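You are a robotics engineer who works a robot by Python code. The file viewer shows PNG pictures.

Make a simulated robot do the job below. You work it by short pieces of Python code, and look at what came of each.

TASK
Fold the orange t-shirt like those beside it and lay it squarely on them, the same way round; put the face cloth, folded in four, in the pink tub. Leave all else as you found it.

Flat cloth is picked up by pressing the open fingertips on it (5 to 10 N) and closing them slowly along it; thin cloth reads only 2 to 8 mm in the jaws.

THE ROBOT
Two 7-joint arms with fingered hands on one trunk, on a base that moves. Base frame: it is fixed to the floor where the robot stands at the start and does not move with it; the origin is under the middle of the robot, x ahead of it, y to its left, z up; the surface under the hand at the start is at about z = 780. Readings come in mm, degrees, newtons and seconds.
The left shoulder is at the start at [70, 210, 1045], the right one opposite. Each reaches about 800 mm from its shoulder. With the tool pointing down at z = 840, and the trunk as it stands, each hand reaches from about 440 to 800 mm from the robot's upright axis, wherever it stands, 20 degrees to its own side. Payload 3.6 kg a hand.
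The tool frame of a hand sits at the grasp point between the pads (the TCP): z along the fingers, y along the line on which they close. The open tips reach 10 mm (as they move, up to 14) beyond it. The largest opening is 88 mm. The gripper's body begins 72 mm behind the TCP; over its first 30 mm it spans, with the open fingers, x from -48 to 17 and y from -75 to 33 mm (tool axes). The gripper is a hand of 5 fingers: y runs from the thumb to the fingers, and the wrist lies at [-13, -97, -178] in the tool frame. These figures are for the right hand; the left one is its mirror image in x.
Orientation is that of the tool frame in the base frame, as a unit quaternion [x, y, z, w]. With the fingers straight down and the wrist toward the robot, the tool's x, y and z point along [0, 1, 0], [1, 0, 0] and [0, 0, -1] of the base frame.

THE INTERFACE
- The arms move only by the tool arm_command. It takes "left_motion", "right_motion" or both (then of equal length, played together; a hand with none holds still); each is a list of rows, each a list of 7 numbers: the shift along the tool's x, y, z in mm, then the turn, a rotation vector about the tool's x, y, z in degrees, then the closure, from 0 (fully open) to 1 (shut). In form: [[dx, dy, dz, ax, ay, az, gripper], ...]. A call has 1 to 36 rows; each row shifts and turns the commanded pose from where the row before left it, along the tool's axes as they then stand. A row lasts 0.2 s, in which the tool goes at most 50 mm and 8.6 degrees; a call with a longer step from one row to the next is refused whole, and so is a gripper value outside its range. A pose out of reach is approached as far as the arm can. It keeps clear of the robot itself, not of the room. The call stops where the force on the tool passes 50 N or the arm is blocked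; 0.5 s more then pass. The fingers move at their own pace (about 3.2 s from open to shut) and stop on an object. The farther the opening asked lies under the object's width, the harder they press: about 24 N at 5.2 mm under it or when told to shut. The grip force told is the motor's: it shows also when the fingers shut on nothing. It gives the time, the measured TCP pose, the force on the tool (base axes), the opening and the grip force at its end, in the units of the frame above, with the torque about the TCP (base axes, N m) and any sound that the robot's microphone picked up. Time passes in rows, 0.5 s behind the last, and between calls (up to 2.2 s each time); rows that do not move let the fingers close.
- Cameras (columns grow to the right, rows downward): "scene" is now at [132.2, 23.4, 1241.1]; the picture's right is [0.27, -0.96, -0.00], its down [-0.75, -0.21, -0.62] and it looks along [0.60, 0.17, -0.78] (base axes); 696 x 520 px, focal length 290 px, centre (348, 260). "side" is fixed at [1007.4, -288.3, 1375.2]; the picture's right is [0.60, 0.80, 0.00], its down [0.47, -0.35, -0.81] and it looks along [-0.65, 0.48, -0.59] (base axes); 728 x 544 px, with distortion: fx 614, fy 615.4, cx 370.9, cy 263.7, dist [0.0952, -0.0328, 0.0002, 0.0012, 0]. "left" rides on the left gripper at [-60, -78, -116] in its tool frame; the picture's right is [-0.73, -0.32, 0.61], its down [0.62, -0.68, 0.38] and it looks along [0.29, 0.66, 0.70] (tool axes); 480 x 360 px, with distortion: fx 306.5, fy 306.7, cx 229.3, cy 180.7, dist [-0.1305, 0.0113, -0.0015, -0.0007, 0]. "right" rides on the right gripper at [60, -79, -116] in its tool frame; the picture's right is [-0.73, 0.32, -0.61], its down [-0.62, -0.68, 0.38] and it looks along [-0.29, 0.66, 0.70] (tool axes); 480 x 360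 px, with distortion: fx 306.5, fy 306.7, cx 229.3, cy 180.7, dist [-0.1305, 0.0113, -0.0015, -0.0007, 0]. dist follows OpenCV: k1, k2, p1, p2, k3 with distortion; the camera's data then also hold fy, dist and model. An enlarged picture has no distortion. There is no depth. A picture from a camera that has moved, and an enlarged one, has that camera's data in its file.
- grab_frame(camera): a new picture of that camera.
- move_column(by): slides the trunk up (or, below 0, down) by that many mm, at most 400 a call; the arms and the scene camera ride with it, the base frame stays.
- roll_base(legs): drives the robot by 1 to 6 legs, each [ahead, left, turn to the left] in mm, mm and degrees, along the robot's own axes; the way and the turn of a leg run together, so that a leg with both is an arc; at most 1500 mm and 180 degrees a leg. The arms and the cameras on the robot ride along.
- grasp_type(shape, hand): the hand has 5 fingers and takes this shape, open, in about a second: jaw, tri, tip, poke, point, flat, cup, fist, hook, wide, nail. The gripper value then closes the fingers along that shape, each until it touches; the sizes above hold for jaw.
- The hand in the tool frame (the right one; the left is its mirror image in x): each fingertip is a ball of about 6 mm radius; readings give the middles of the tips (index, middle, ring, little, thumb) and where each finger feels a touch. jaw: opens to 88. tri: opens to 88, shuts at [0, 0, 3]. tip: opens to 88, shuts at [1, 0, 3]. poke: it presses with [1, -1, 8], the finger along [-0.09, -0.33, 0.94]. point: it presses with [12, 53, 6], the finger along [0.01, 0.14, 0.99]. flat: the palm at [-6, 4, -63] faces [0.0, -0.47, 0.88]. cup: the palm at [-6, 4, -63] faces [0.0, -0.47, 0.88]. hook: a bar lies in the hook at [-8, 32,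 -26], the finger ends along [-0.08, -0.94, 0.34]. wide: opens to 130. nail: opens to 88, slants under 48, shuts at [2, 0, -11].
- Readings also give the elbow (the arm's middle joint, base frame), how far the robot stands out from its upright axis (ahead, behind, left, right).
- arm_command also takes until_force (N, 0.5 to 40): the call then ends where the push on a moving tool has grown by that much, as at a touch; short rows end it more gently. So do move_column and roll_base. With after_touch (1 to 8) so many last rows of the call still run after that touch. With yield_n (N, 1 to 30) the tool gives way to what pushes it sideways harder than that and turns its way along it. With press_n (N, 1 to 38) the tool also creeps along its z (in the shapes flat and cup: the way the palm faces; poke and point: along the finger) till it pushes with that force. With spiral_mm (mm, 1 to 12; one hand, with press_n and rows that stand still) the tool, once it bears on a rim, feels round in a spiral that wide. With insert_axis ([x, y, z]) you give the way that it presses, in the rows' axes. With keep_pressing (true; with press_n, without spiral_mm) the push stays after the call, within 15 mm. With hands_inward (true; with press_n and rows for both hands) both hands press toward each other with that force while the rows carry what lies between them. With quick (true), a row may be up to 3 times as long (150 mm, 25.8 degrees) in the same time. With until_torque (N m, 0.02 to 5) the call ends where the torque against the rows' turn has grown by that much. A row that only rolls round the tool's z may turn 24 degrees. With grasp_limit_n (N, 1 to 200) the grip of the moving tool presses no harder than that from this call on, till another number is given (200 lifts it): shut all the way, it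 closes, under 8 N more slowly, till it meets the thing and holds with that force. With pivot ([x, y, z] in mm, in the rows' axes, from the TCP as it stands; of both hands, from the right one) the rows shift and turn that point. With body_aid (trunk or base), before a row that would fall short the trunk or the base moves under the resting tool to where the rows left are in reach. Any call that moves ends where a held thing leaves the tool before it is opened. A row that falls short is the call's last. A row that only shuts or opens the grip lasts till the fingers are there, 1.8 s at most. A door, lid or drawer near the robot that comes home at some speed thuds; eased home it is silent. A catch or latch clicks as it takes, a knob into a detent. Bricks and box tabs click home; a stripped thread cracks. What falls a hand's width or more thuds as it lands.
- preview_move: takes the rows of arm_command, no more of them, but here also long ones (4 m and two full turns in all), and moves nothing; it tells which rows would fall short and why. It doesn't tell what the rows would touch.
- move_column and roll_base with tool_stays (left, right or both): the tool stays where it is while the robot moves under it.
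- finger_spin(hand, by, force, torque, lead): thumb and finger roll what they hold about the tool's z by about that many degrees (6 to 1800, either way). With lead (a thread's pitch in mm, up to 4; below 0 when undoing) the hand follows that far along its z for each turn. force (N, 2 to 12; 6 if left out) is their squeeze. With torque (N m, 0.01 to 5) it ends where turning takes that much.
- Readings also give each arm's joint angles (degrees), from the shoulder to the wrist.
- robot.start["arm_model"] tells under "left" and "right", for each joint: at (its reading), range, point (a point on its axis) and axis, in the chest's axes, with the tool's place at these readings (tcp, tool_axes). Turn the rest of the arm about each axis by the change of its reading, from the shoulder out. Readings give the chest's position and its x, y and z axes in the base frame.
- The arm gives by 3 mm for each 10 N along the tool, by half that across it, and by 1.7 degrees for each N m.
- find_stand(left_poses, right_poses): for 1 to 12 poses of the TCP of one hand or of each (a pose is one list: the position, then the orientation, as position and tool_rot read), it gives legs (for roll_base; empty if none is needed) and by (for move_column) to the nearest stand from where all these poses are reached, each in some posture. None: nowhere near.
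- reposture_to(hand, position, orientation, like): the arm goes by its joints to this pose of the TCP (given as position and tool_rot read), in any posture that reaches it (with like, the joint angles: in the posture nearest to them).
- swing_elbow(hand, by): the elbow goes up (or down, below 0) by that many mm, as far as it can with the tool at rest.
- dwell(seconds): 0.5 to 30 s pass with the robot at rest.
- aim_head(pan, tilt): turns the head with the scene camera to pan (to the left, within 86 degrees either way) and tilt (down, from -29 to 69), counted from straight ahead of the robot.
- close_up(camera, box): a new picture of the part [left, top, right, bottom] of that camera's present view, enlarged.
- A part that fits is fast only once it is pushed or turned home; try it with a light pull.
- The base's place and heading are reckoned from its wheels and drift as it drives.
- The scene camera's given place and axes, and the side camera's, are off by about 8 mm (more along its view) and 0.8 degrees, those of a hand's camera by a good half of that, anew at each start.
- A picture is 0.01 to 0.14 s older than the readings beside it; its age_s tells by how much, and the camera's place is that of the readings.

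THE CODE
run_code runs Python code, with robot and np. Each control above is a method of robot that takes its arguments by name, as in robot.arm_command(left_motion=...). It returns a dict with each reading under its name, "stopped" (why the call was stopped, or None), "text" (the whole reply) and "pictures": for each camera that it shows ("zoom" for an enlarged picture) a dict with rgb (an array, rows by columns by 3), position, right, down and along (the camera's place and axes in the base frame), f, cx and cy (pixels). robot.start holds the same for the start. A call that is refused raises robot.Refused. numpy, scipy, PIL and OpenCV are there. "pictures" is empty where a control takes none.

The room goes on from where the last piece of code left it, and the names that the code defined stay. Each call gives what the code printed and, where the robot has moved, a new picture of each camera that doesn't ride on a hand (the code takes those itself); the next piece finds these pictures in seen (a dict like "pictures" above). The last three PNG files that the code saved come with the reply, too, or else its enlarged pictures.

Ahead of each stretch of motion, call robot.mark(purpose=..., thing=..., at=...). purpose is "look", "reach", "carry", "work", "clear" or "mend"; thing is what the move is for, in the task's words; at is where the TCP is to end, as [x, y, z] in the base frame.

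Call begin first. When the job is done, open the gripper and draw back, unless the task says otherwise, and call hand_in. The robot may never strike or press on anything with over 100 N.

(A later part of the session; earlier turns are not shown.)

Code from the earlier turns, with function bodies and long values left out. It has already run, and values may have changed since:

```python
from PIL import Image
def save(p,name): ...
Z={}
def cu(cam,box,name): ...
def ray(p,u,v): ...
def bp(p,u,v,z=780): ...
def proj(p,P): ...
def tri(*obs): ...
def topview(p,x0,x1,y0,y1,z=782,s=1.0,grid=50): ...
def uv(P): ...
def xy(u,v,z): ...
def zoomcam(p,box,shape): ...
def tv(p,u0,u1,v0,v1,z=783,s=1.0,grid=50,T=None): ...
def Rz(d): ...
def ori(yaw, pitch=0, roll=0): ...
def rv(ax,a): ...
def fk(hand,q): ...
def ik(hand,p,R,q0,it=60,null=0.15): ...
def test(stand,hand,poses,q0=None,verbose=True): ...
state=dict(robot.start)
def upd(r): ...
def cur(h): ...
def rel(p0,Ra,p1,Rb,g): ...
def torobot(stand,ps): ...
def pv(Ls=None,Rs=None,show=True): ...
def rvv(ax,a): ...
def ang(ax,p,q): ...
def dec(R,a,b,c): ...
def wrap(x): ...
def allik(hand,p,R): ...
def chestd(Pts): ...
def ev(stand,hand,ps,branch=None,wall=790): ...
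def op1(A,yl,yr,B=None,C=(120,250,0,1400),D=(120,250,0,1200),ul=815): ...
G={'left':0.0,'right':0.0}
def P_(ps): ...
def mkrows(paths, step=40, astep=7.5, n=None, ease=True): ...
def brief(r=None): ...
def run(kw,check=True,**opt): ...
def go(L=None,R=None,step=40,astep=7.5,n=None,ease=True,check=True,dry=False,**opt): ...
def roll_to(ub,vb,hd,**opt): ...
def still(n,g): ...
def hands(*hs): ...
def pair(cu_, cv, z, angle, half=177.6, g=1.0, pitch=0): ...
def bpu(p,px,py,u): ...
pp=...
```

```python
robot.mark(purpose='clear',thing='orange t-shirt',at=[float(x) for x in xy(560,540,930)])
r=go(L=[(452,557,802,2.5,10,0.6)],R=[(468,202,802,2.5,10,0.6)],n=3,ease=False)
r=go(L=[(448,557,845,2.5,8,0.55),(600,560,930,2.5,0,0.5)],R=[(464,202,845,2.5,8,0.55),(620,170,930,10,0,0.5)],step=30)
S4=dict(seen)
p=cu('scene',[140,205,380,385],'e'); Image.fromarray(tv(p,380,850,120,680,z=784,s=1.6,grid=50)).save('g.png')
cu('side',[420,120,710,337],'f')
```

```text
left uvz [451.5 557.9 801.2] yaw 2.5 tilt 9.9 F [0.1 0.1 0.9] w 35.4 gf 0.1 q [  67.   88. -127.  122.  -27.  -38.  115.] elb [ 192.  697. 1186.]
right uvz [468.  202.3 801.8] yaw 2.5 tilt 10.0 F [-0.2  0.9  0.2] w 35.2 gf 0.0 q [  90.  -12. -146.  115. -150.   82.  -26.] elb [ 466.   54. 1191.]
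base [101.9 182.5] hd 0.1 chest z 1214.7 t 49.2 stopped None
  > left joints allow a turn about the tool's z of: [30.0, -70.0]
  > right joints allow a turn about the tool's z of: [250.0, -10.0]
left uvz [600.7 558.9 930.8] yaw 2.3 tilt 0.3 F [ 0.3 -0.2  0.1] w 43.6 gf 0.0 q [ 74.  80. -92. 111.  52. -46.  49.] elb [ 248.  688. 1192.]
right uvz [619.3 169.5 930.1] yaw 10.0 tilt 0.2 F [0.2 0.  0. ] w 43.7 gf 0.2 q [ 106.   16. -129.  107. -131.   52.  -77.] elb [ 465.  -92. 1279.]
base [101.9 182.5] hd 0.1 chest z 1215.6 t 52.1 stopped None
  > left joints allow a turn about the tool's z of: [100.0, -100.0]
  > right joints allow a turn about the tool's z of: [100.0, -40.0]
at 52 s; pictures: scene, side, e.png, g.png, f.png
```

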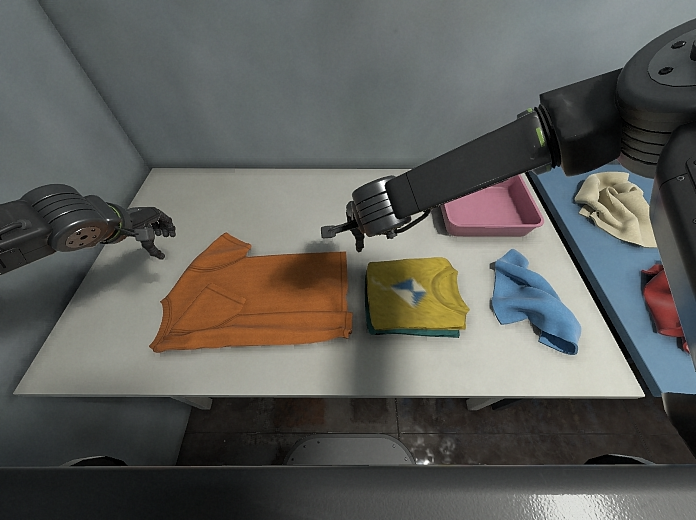

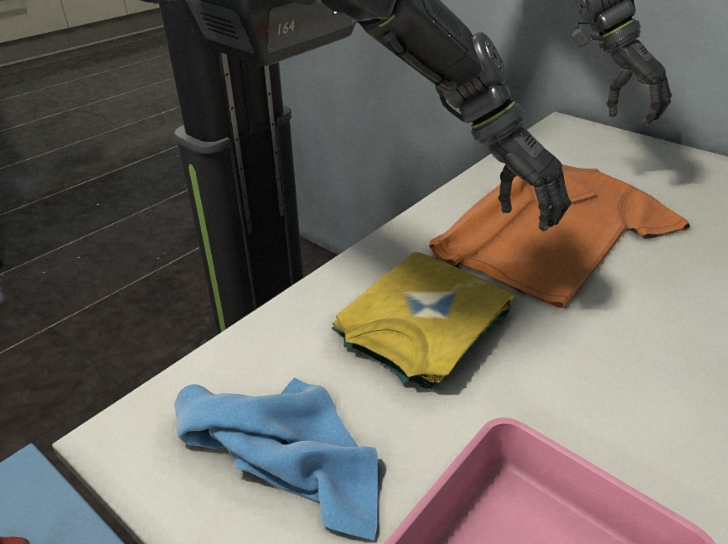

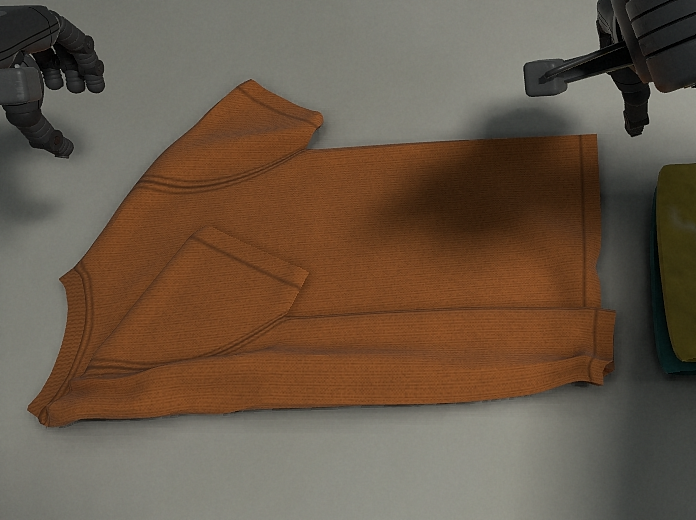

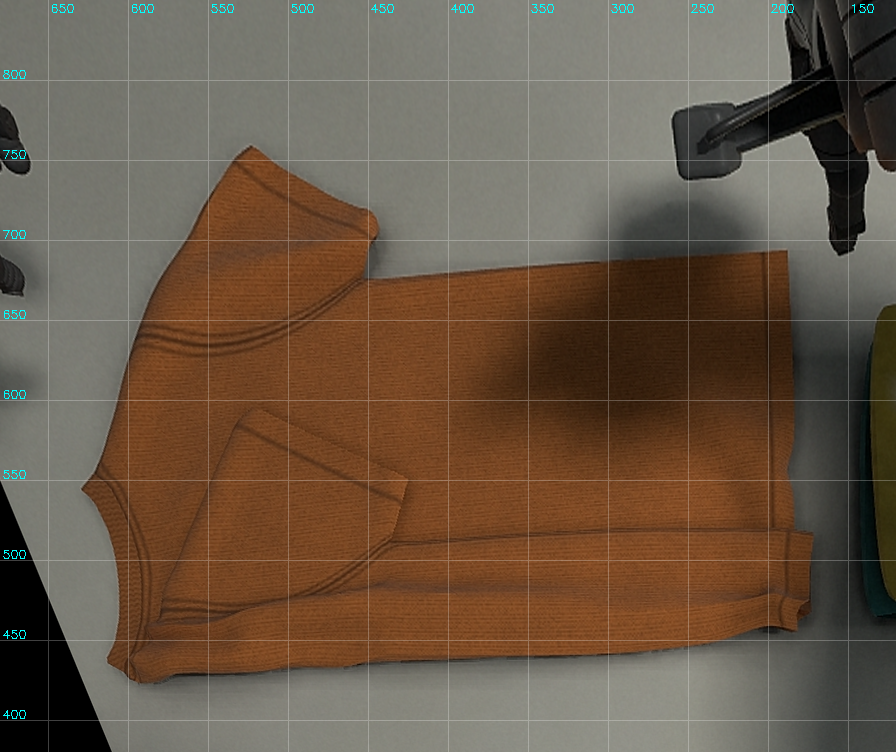

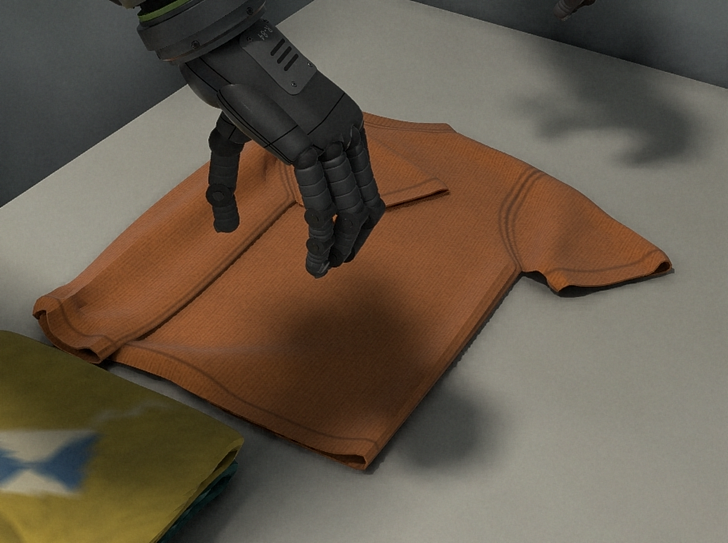

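```python
cu('scene',[280,290,380,365],'e')
cu('scene',[140,285,240,360],'g')
cu('side',[420,205,530,287],'f')
```

```text
at 52 s; pictures: e.png, g.png, f.png
```

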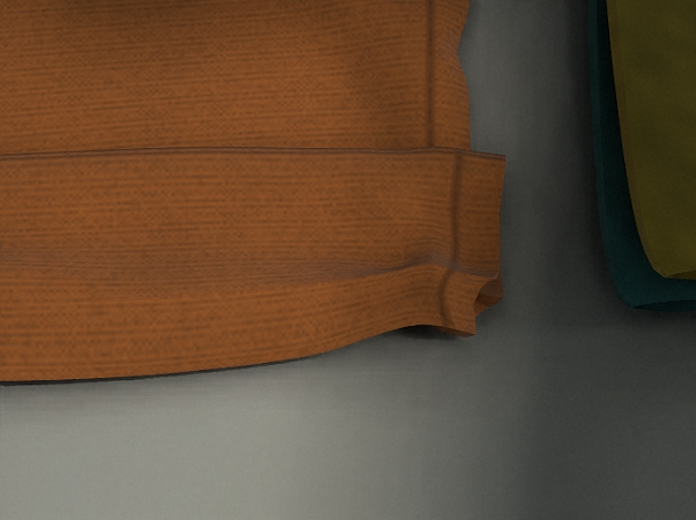

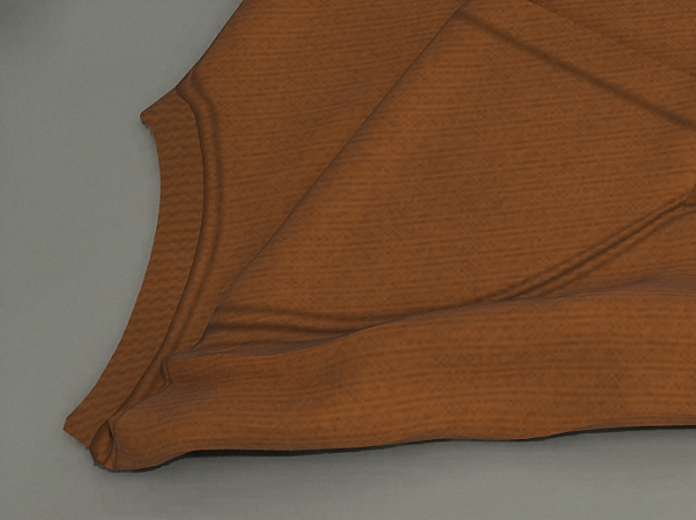

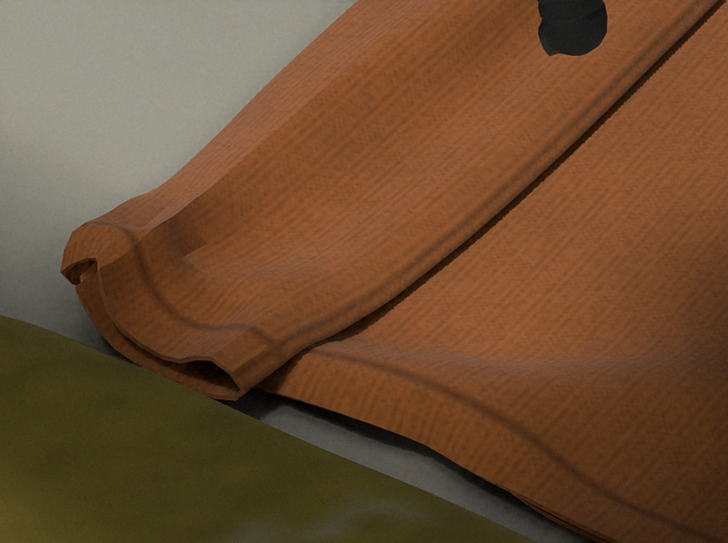

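```python
hands()
```

```text
at 52 s; pictures: hands.png
```

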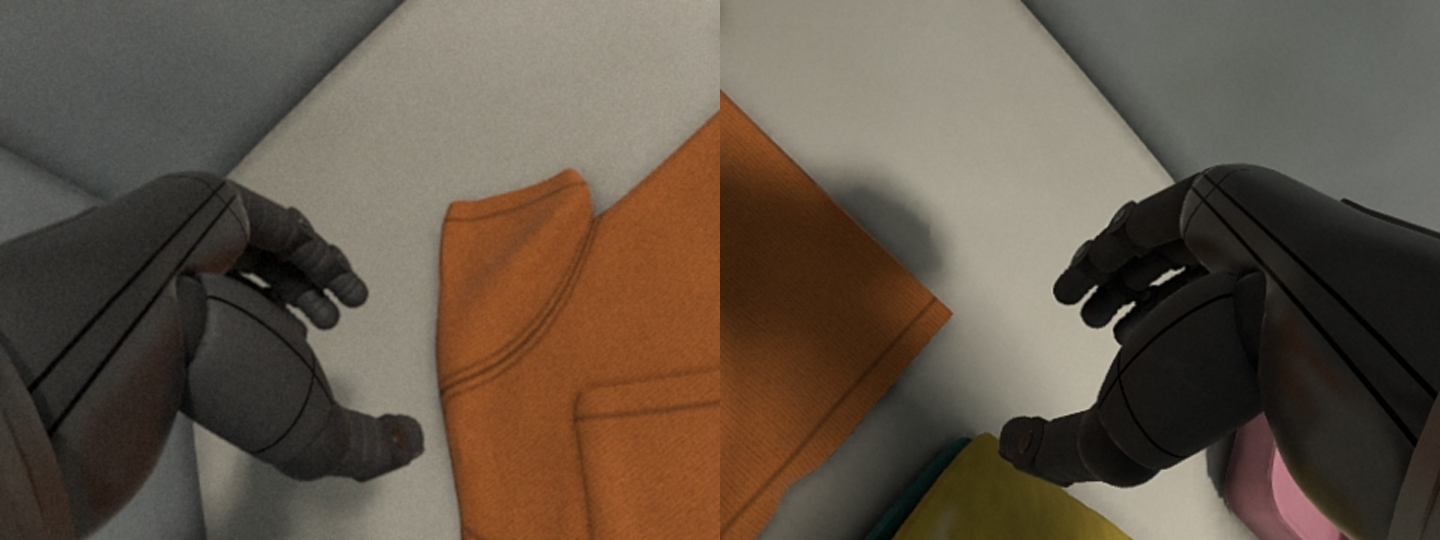

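```python
def gw(w): return float(np.clip(1-w/87.8,0,1))
robot.mark(purpose='mend',thing='orange t-shirt',at=[float(x) for x in xy(548,545,795)])
r=go(L=[(550,545,850,2.5,-2,gw(52)),(549,545,803,2.5,-2,gw(52))],R=[(520,232,850,2.5,-3,gw(28)),(516,238,803,2.5,-3,gw(28))],step=25)
r=upd(robot.arm_command(left_motion=still(8,gw(52)),right_motion=still(8,gw(28)),press_n=4)); brief(r)
hands()
```

```text
left uvz [549.6 545.6 803.1] yaw 2.4 tilt 1.9 F [ 0.3 -0.5  0.5] w 51.2 gf 0.1 q [ 57.  76. -97. 107.  27. -36.  71.] elb [ 255.  681. 1156.]
right uvz [515.9 238.  802.8] yaw 2.9 tilt 3.0 F [ 0.1 -0.4 -0.2] w 29.1 gf 0.0 q [  81.    2. -126.  101. -144.   70.  -59.] elb [ 472.  -18. 1152.]
base [101.9 182.5] hd 0.1 chest z 1216.1 t 55.3 stopped None
  > left joints allow a turn about the tool's z of: [20.0, -140.0]
  > right joints allow a turn about the tool's z of: [70.0, -90.0]
left uvz [549.1 545.1 794. ] yaw 2.4 tilt 1.9 F [ 0.  -0.1  0.7] w 51.2 gf 0.0 q [ 56.  74. -97. 106.  25. -35.  72.] elb [ 258.  680. 1152.]
right uvz [515.3 238.1 792.8] yaw 2.9 tilt 3.0 F [ 0.  -0.4  0.8] w 29.0 gf 0.0 q [  80.    2. -126.  100. -145.   70.  -59.] elb [ 470.  -16. 1145.]
base [101.9 182.5] hd 0.1 chest z 1216.2 t 57.3 stopped None
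  > left_mean force: [0.27, 0.01, 0.47]
  > right_mean force: [0.11, -0.49, -0.07]
  > left joints allow a turn about the tool's z of: [20.0, -140.0]
  > right joints allow a turn about the tool's z of: [70.0, -90.0]
at 57 s; pictures: scene, side, hands.png
```

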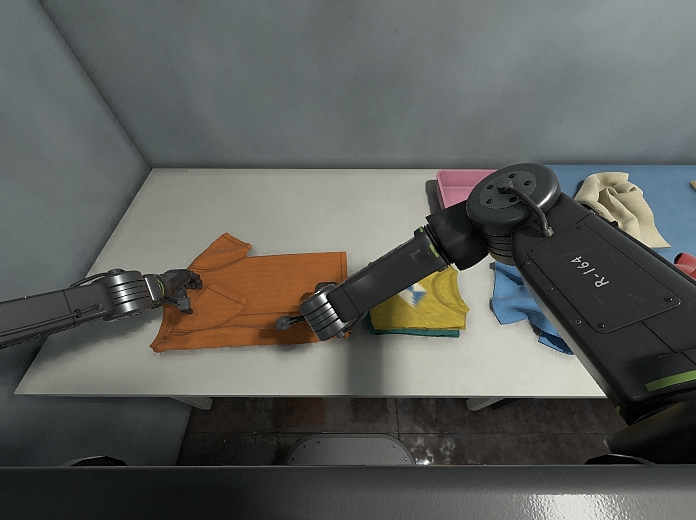

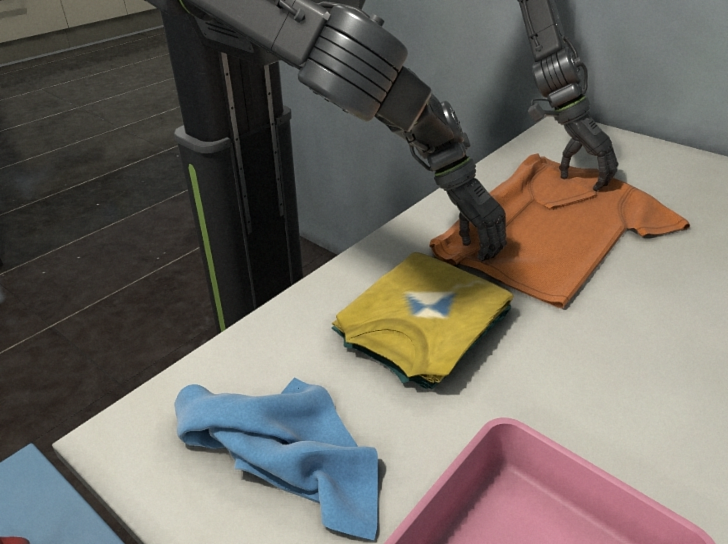

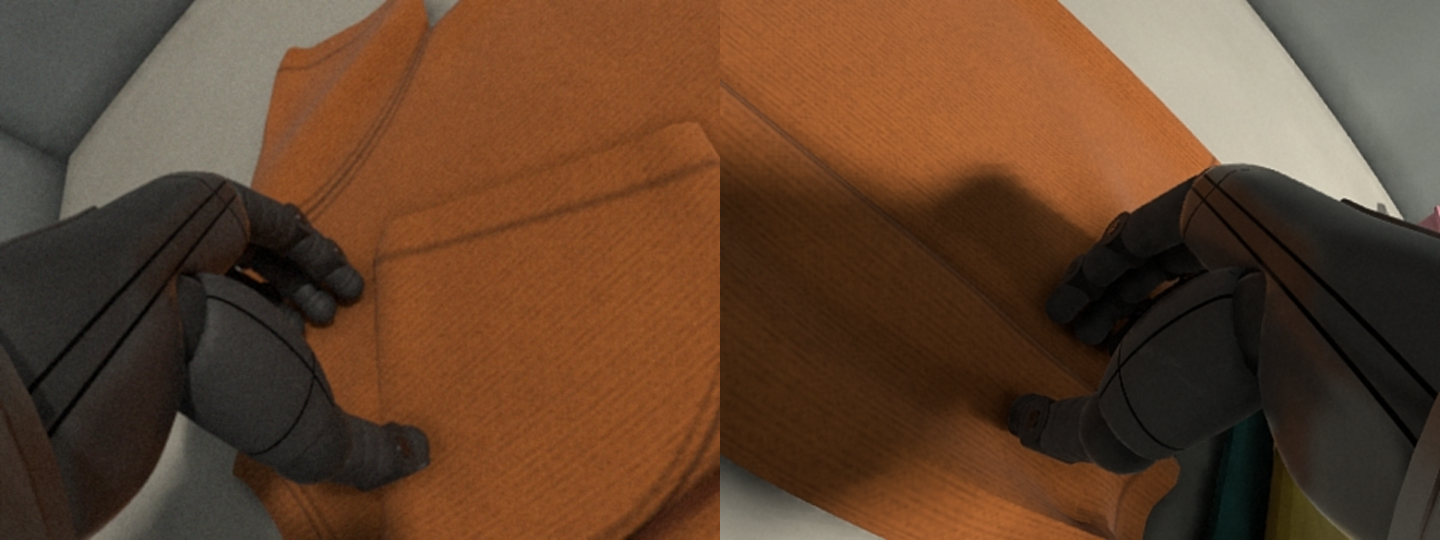

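```python
robot.mark(purpose='mend',thing='orange t-shirt',at=[float(x) for x in xy(533,545,791)])
def spread(w0,dw,n=8): return still(3,gw(w0))+[[0,-dw/2/n,0,0,0,0,gw(w0+dw*(i+1)/n)] for i in range(n)]
r=upd(robot.arm_command(left_motion=spread(52,32),right_motion=spread(28,30),press_n=4)); brief(r); G['left']=gw(84);G['right']=gw(58)
hands()
p=cu('scene',[140,205,380,385],'e'); Image.fromarray(tv(p,380,850,120,680,z=784,s=1.6,grid=50)).save('g.png')
```

```text
left uvz [532.8 544.4 792.4] yaw 2.3 tilt 1.7 F [0.7 0.3 3.5] w 82.5 gf 0.1 q [ 54.  76. -96. 109.  21. -35.  76.] elb [ 248.  683. 1154.]
right uvz [500.2 237.1 792.3] yaw 2.9 tilt 2.8 F [ 0.7 -0.2  2.1] w 34.5 gf 7.1 q [  79.    2. -127.  102. -146.   72.  -57.] elb [ 469.  -15. 1142.]
base [102.  182.5] hd 0.1 chest z 1216.1 t 60.3 stopped None
  > left joints allow a turn about the tool's z of: [20.0, -130.0]
  > right joints allow a turn about the tool's z of: [70.0, -90.0]
at 61 s; pictures: scene, side, hands.png, e.png, g.png
```

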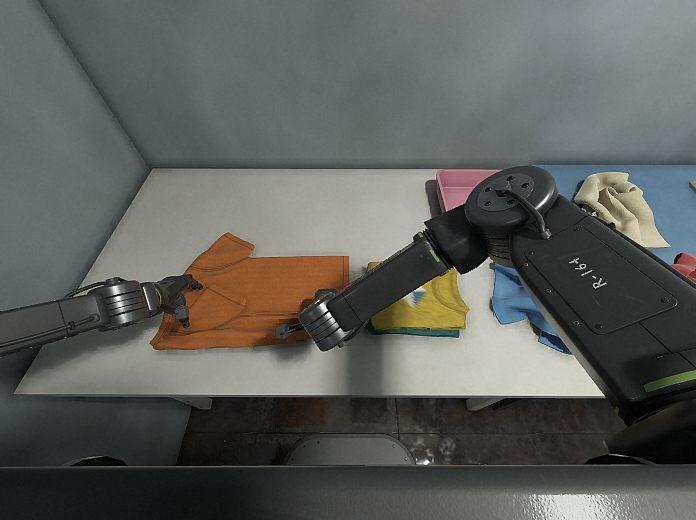

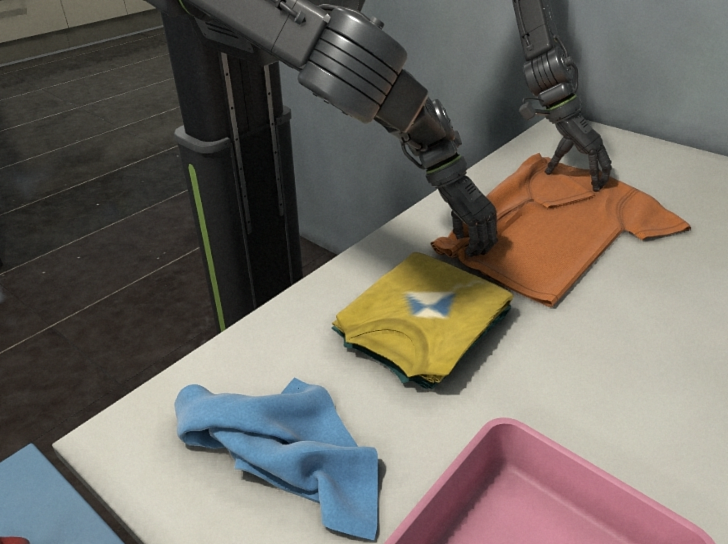

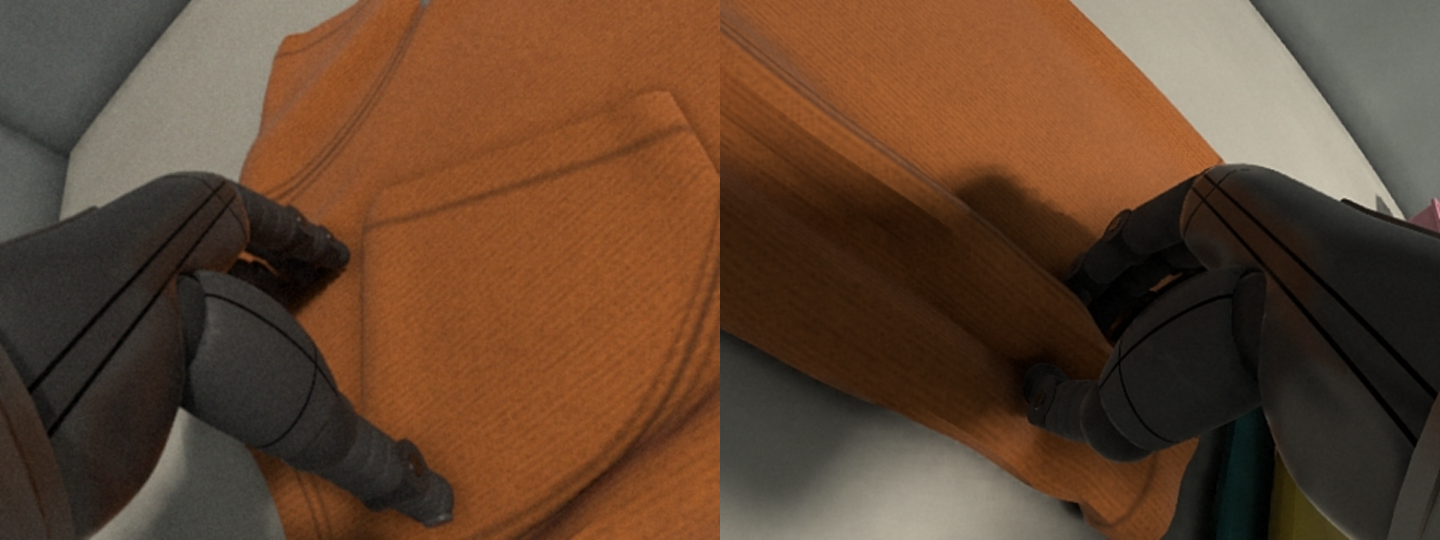

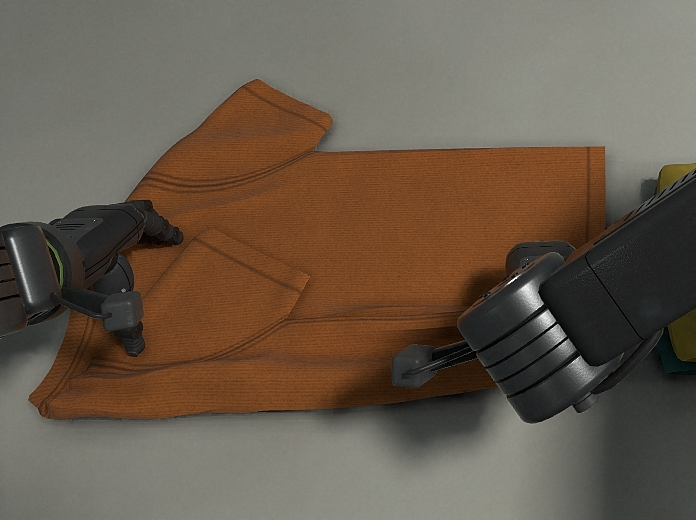

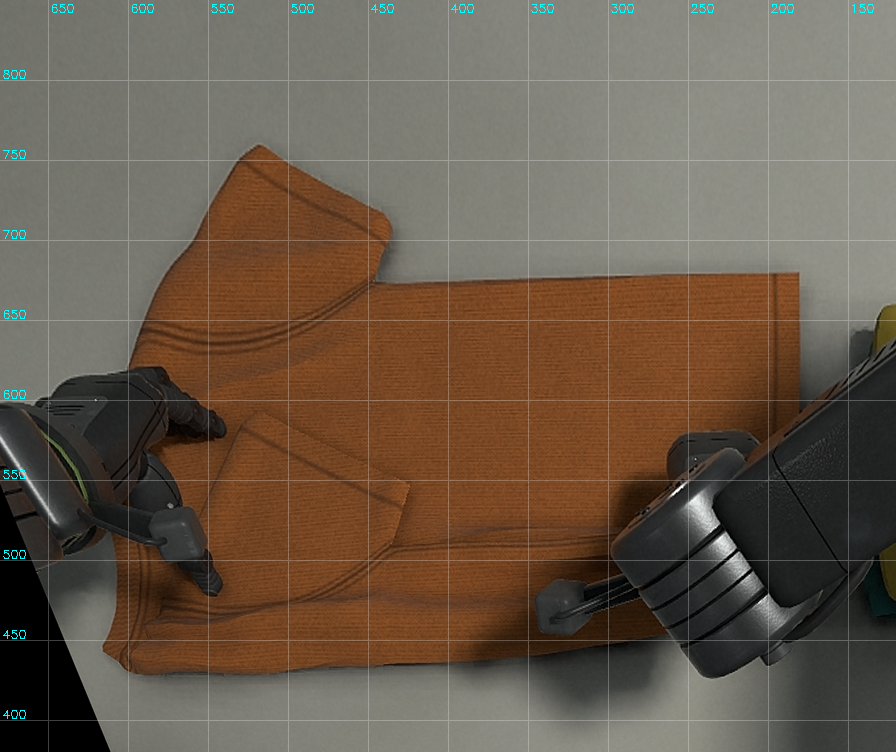

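```python
robot.mark(purpose='clear',thing='orange t-shirt',at=[float(x) for x in xy(680,520,900)])
G['right']=gw(35); G['left']=gw(83)
r=go(L=[(535,545,835,2.5,0,gw(83)),(660,540,900,2.5,0,gw(40))],R=[(505,237,835,2.5,0,gw(35)),(650,195,900,5,0,gw(35))],step=30)
p=cu('scene',[140,205,380,385],'e'); Image.fromarray(tv(p,380,850,120,680,z=784,s=1.6,grid=50)).save('g.png')
cu('side',[420,120,710,337],'f')
```

```text
left uvz [659.9 541.2 898.1] yaw 2.8 tilt 0.5 F [0.  0.1 0.7] w 38.9 gf 0.0 q [ 70.  67. -90.  96.  53. -44.  48.] elb [ 306.  663. 1168.]
right uvz [649.7 195.  898.8] yaw 4.8 tilt 0.3 F [ 0.  -0.1  0.4] w 34.6 gf 0.0 q [  92.   14. -118.   93. -132.   59.  -84.] elb [ 475.  -76. 1212.]
base [101.9 182.5] hd 0.1 chest z 1216.9 t 63.4 stopped None
  > left joints allow a turn about the tool's z of: [90.0, -110.0]
  > right joints allow a turn about the tool's z of: [80.0, -40.0]
at 63 s; pictures: scene, side, e.png, g.png, f.png
```

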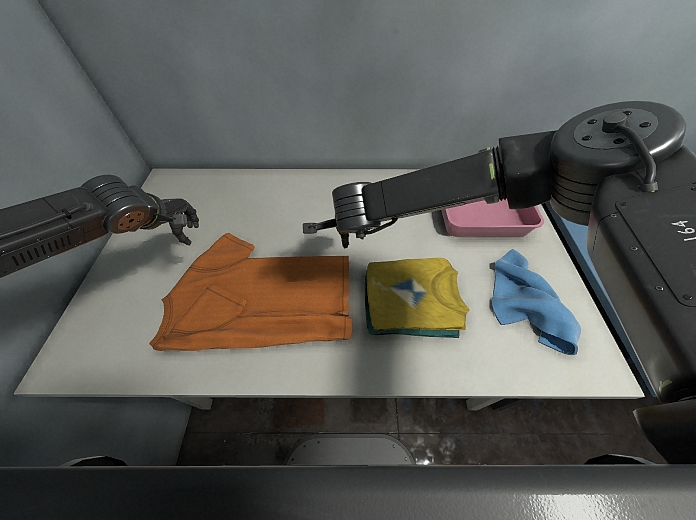

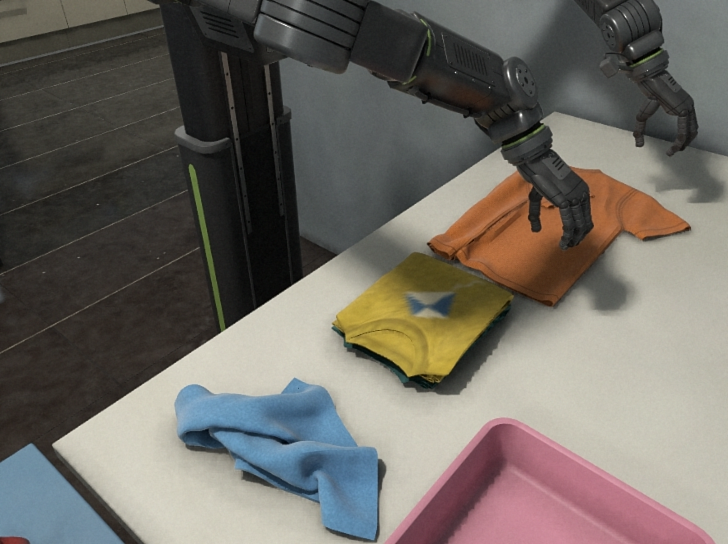

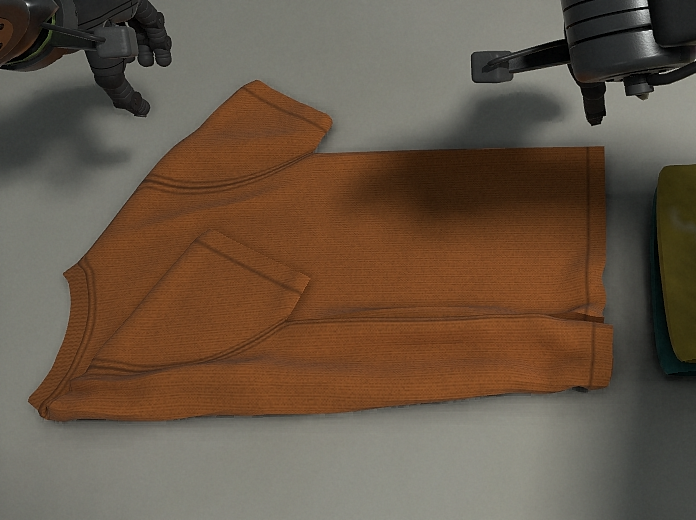

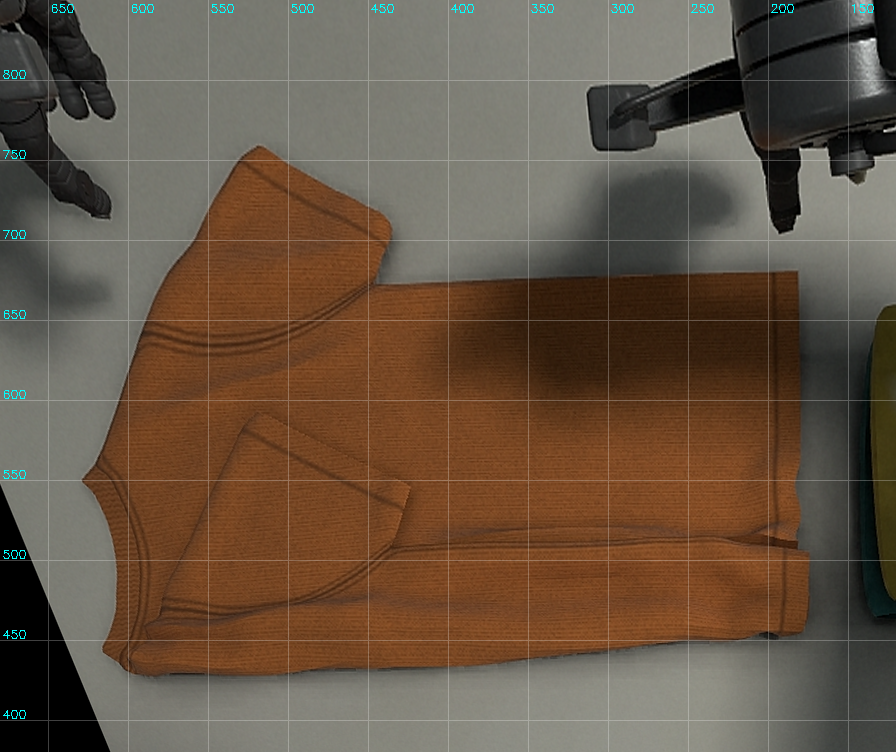

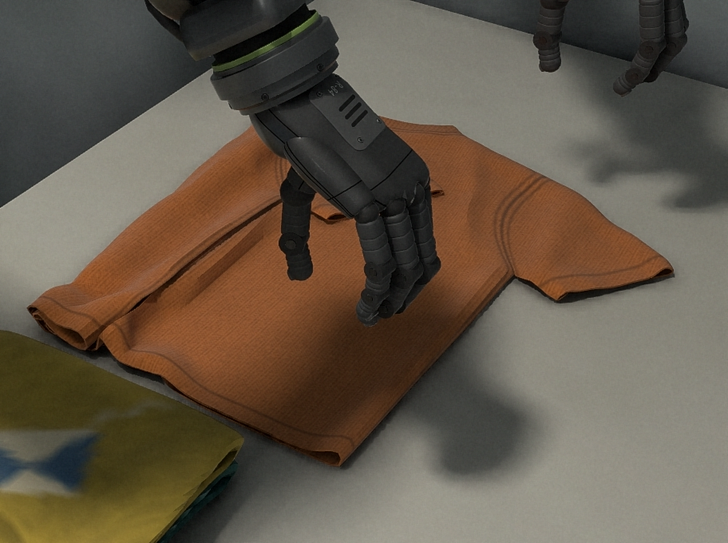

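```python
hands()
Image.fromarray(np.hstack([tv(Z['hleft'],560,800,400,640,z=784,s=2.5,grid=20),tv(Z['hright'],560,800,120,360,z=784,s=2.5,grid=20)])).save('t.png')
```

```text
at 63 s; pictures: hands.png, t.png
```

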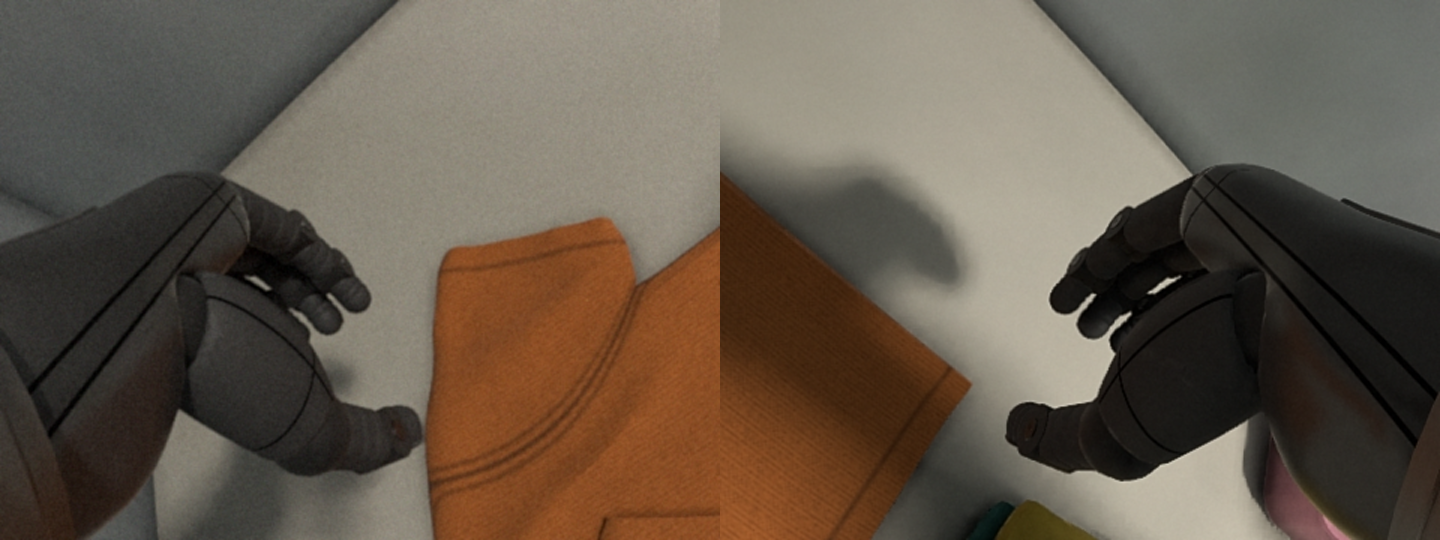

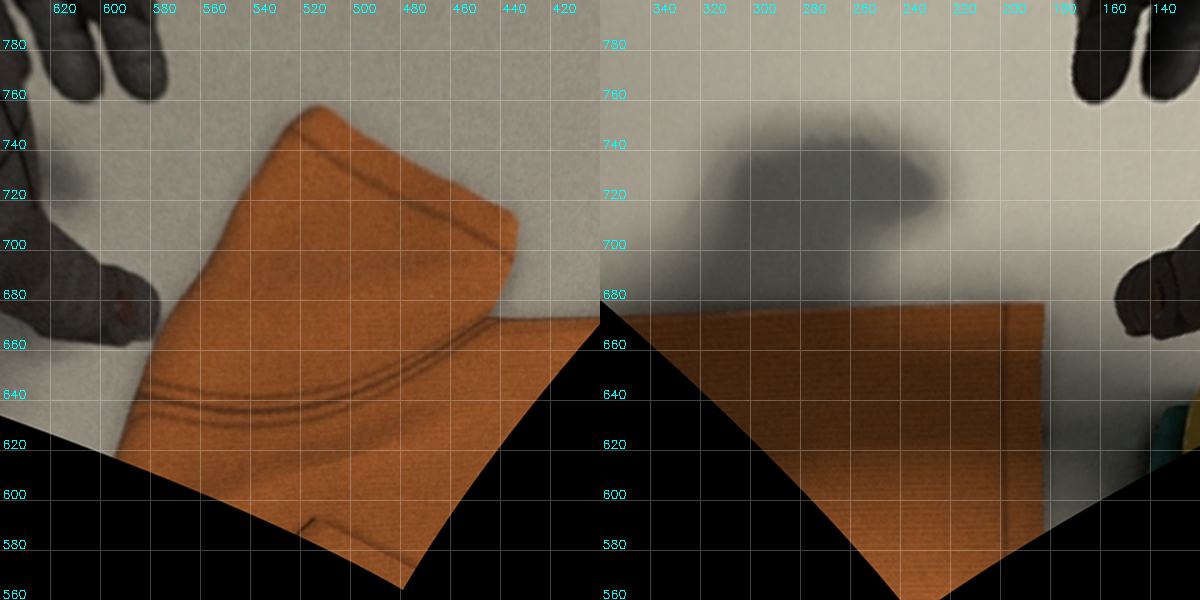

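```python
def pinch(wl=None,wr=None,f=7,pre=5,n=6):
    kw={}
    for h,w in(('left',wl),('right',wr)):
        if w is not None: kw[h+'_motion']=still(pre,gw(w))
    r=upd(robot.arm_command(press_n=f,**kw))
    hs=[k[:-7] for k in kw]
    if min(state[h+'_contact_force'][2] for h in hs)<f*0.6:
        r=upd(robot.arm_command(press_n=f,**{k:v[:4] for k,v in kw.items()}))
    print('touch',[(h,state[h+'_position'][2],state[h+'_contact_force'],state[h+'_grip_width']) for h in hs])
    for h,w in(('left',wl),('right',wr)):
        if w is not None: kw[h+'_motion']=[[0,0,0,0,0,0,float(g)] for g in list(np.linspace(gw(w),1,n+1)[1:])+[1]]; G[h]=1.0
    r=upd(robot.arm_command(press_n=f,**kw)); brief(r); return r
robot.mark(purpose='reach',thing='orange t-shirt',at=[float(x) for x in xy(728,505,791)])
r=go(L=[(722,508,835,2,0,gw(28)),(728,505,794,2,0,gw(28))],R=[(661,207,835,2,0,gw(26)),(661,208,794,2,0,gw(26))],step=22)
robot.mark(purpose='work',thing='orange t-shirt',at=[float(x) for x in xy(728,505,791)])
pinch(28,26)
hands()
p=cu('scene',[140,205,380,385],'e'); Image.fromarray(tv(p,380,850,120,680,z=784,s=1.6,grid=50)).save('g.png')
```

```text
left uvz [729.4 505.  793.4] yaw 2.2 tilt 0.2 F [0.3 0.3 0.5] w 28.1 gf 0.2 q [ 62.  45. -89.  66.  50. -33.  45.] elb [ 379.  588. 1105.]
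right uvz [661.6 207.7 793.9] yaw 2.3 tilt 0.2 F [ 0.2 -0.5  0.1] w 25.6 gf 0.0 q [  78.    5. -121.   75. -140.   53.  -81.] elb [ 468.  -32. 1138.]
base [101.9 182.5] hd 0.1 chest z 1216.9 t 65.6 stopped None
  > left joints allow a turn about the tool's z of: [10.0, -90.0]
  > right joints allow a turn about the tool's z of: [60.0, -40.0]
touch [('left', 791.1, [0.6, 1.2, 7.9], 27.2), ('right', 791.1, [0.0, -0.5, 8.0], 24.6)]
left uvz [728.8 504.1 789.6] yaw 2.3 tilt 0.2 F [1.2 0.2 7. ] w 2.1 gf 24.6 q [ 61.  44. -89.  65.  50. -32.  45.] elb [ 379.  586. 1101.]
right uvz [661.4 207.1 789.5] yaw 1.8 tilt 0.1 F [ 0.3 -2.2  7.9] w 5.2 gf 24.0 q [  77.    5. -121.   73. -140.   53.  -80.] elb [ 467.  -30. 1134.]
base [101.9 182.5] hd 0.1 chest z 1217.0 t 70.8 stopped None
  > left_mean force: [0.56, 0.43, 6.45]
  > left_touch: [[-5.3, 4.7, 5.7], -, -, -, -]
  > right_mean force: [0.15, -0.46, 6.4]
  > right_touch: [[5.0, 8.6, 9.9], -, -, -, -]
  > left joints allow a turn about the tool's z of: [10.0, -80.0]
  > right joints allow a turn about the tool's z of: [60.0, -40.0]
at 71 s; pictures: scene, side, hands.png, e.png, g.png
```

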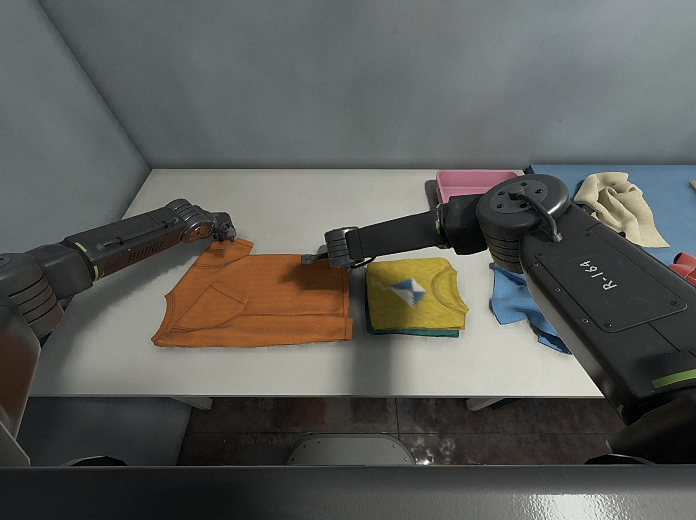

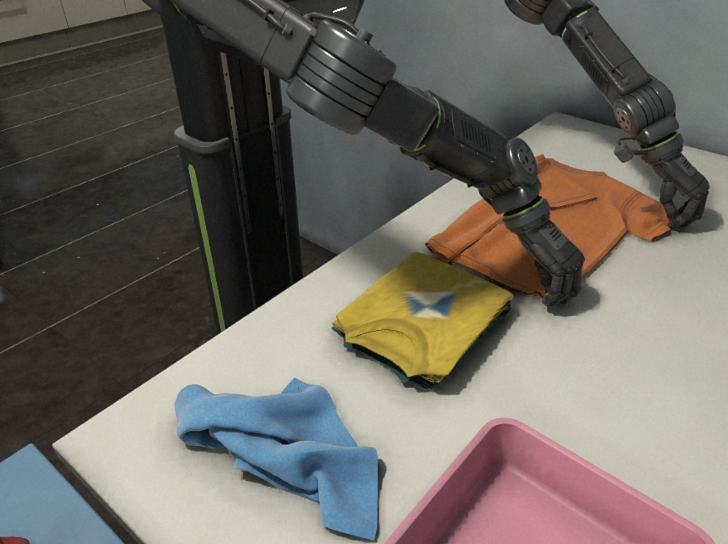

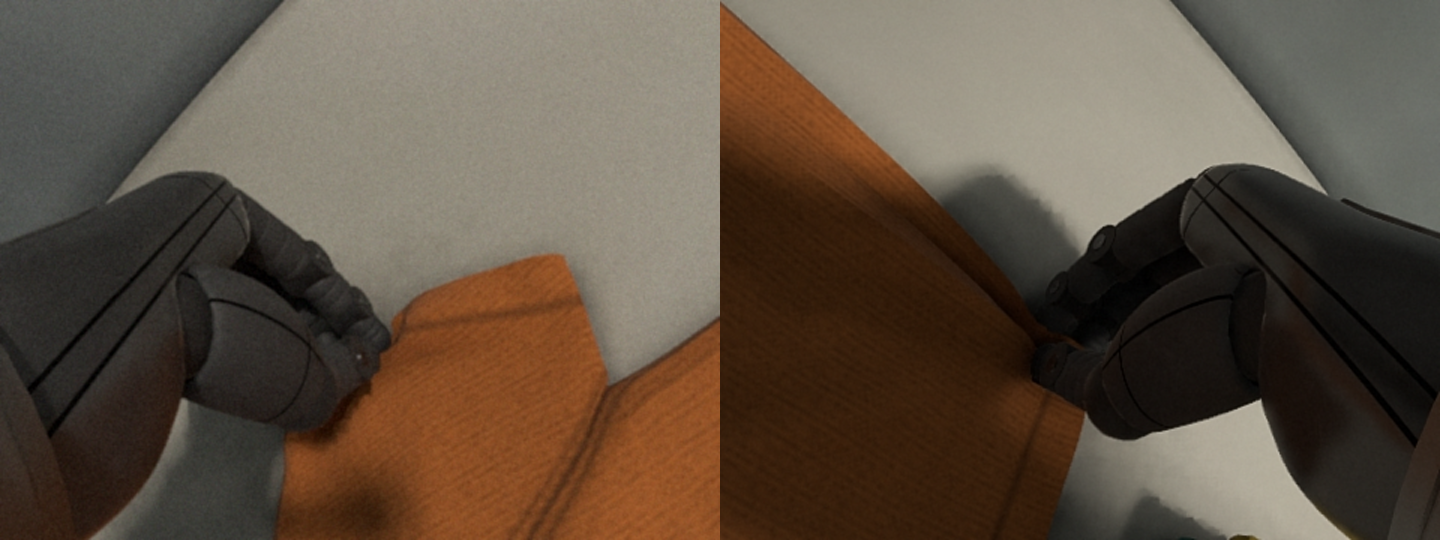

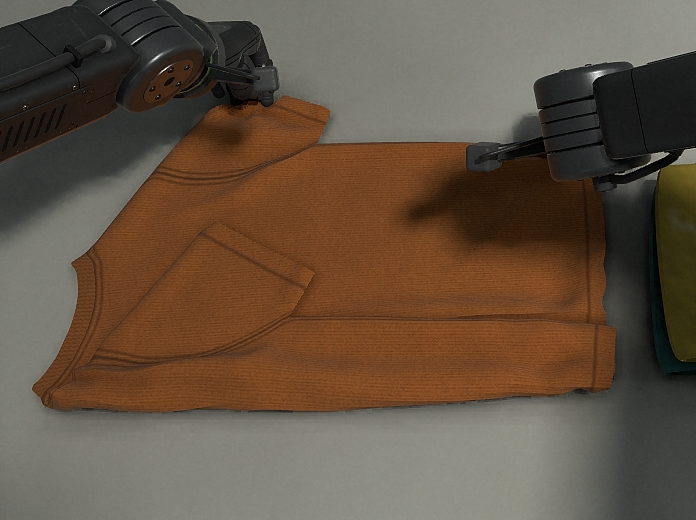

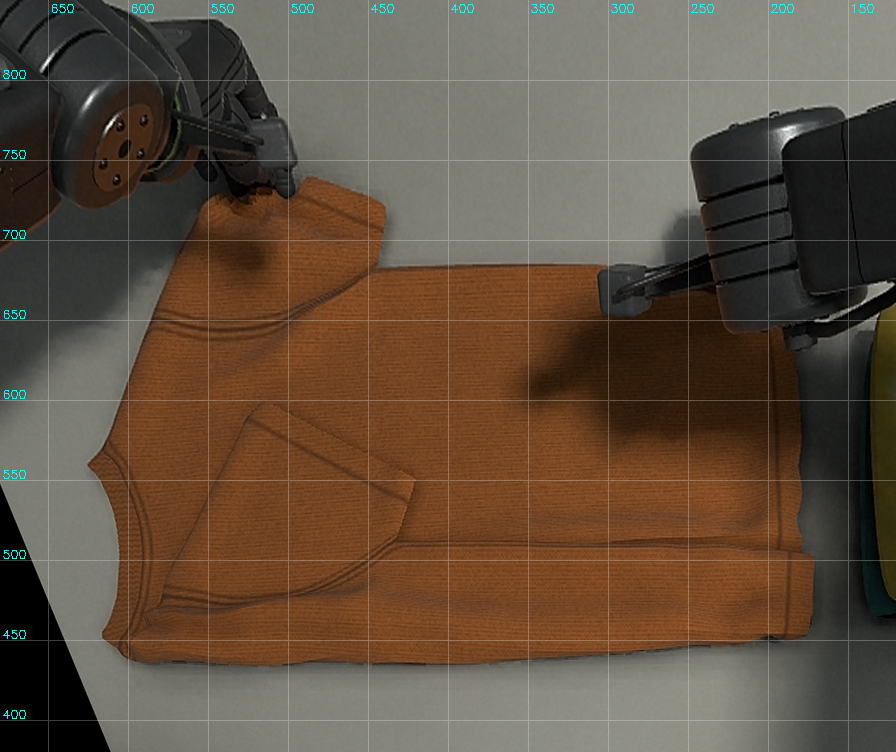

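```python
robot.mark(purpose='work',thing='orange t-shirt',at=[float(x) for x in xy(500,500,803)])
r=go(L=[(718,504,815,2,0,1),(690,504,852,2,2,1),(615,503,890,2,5,1)],R=[(659,207,798,2,0,1),(652,207,809,2,3,1),(628,207,824,2,7,1)],step=16)
hands()
cu('side',[420,100,710,317],'f')
```

```text
left uvz [726.7 505.5 792.9] yaw 1.7 tilt 0.1 F [ 0.5 -0.1  0.7] w 0.0 gf 24.4 q [ 61.  46. -89.  66.  50. -33.  45.] elb [ 376.  590. 1104.]
right uvz [661.3 208.1 789.8] yaw 1.9 tilt 0.2 F [0.7 0.  2.4] w 4.5 gf 24.1 q [  77.    5. -121.   74. -140.   53.  -80.] elb [ 468.  -30. 1135.]
base [101.9 182.5] hd 0.1 chest z 1216.8 t 72.1 stopped stopped in row 1 (left hand): the held thing left the tool; the commanded pose is now the measured one
  > right_touch: [[4.9, 9.7, 9.3], -, -, -, -]
  > left joints allow a turn about the tool's z of: [10.0, -90.0]
  > right joints allow a turn about the tool's z of: [60.0, -50.0]
  > stopped in row 1 (left hand): the held thing left the tool; the commanded pose is now the measured one
at 72 s; pictures: scene, side, hands.png, f.png
```

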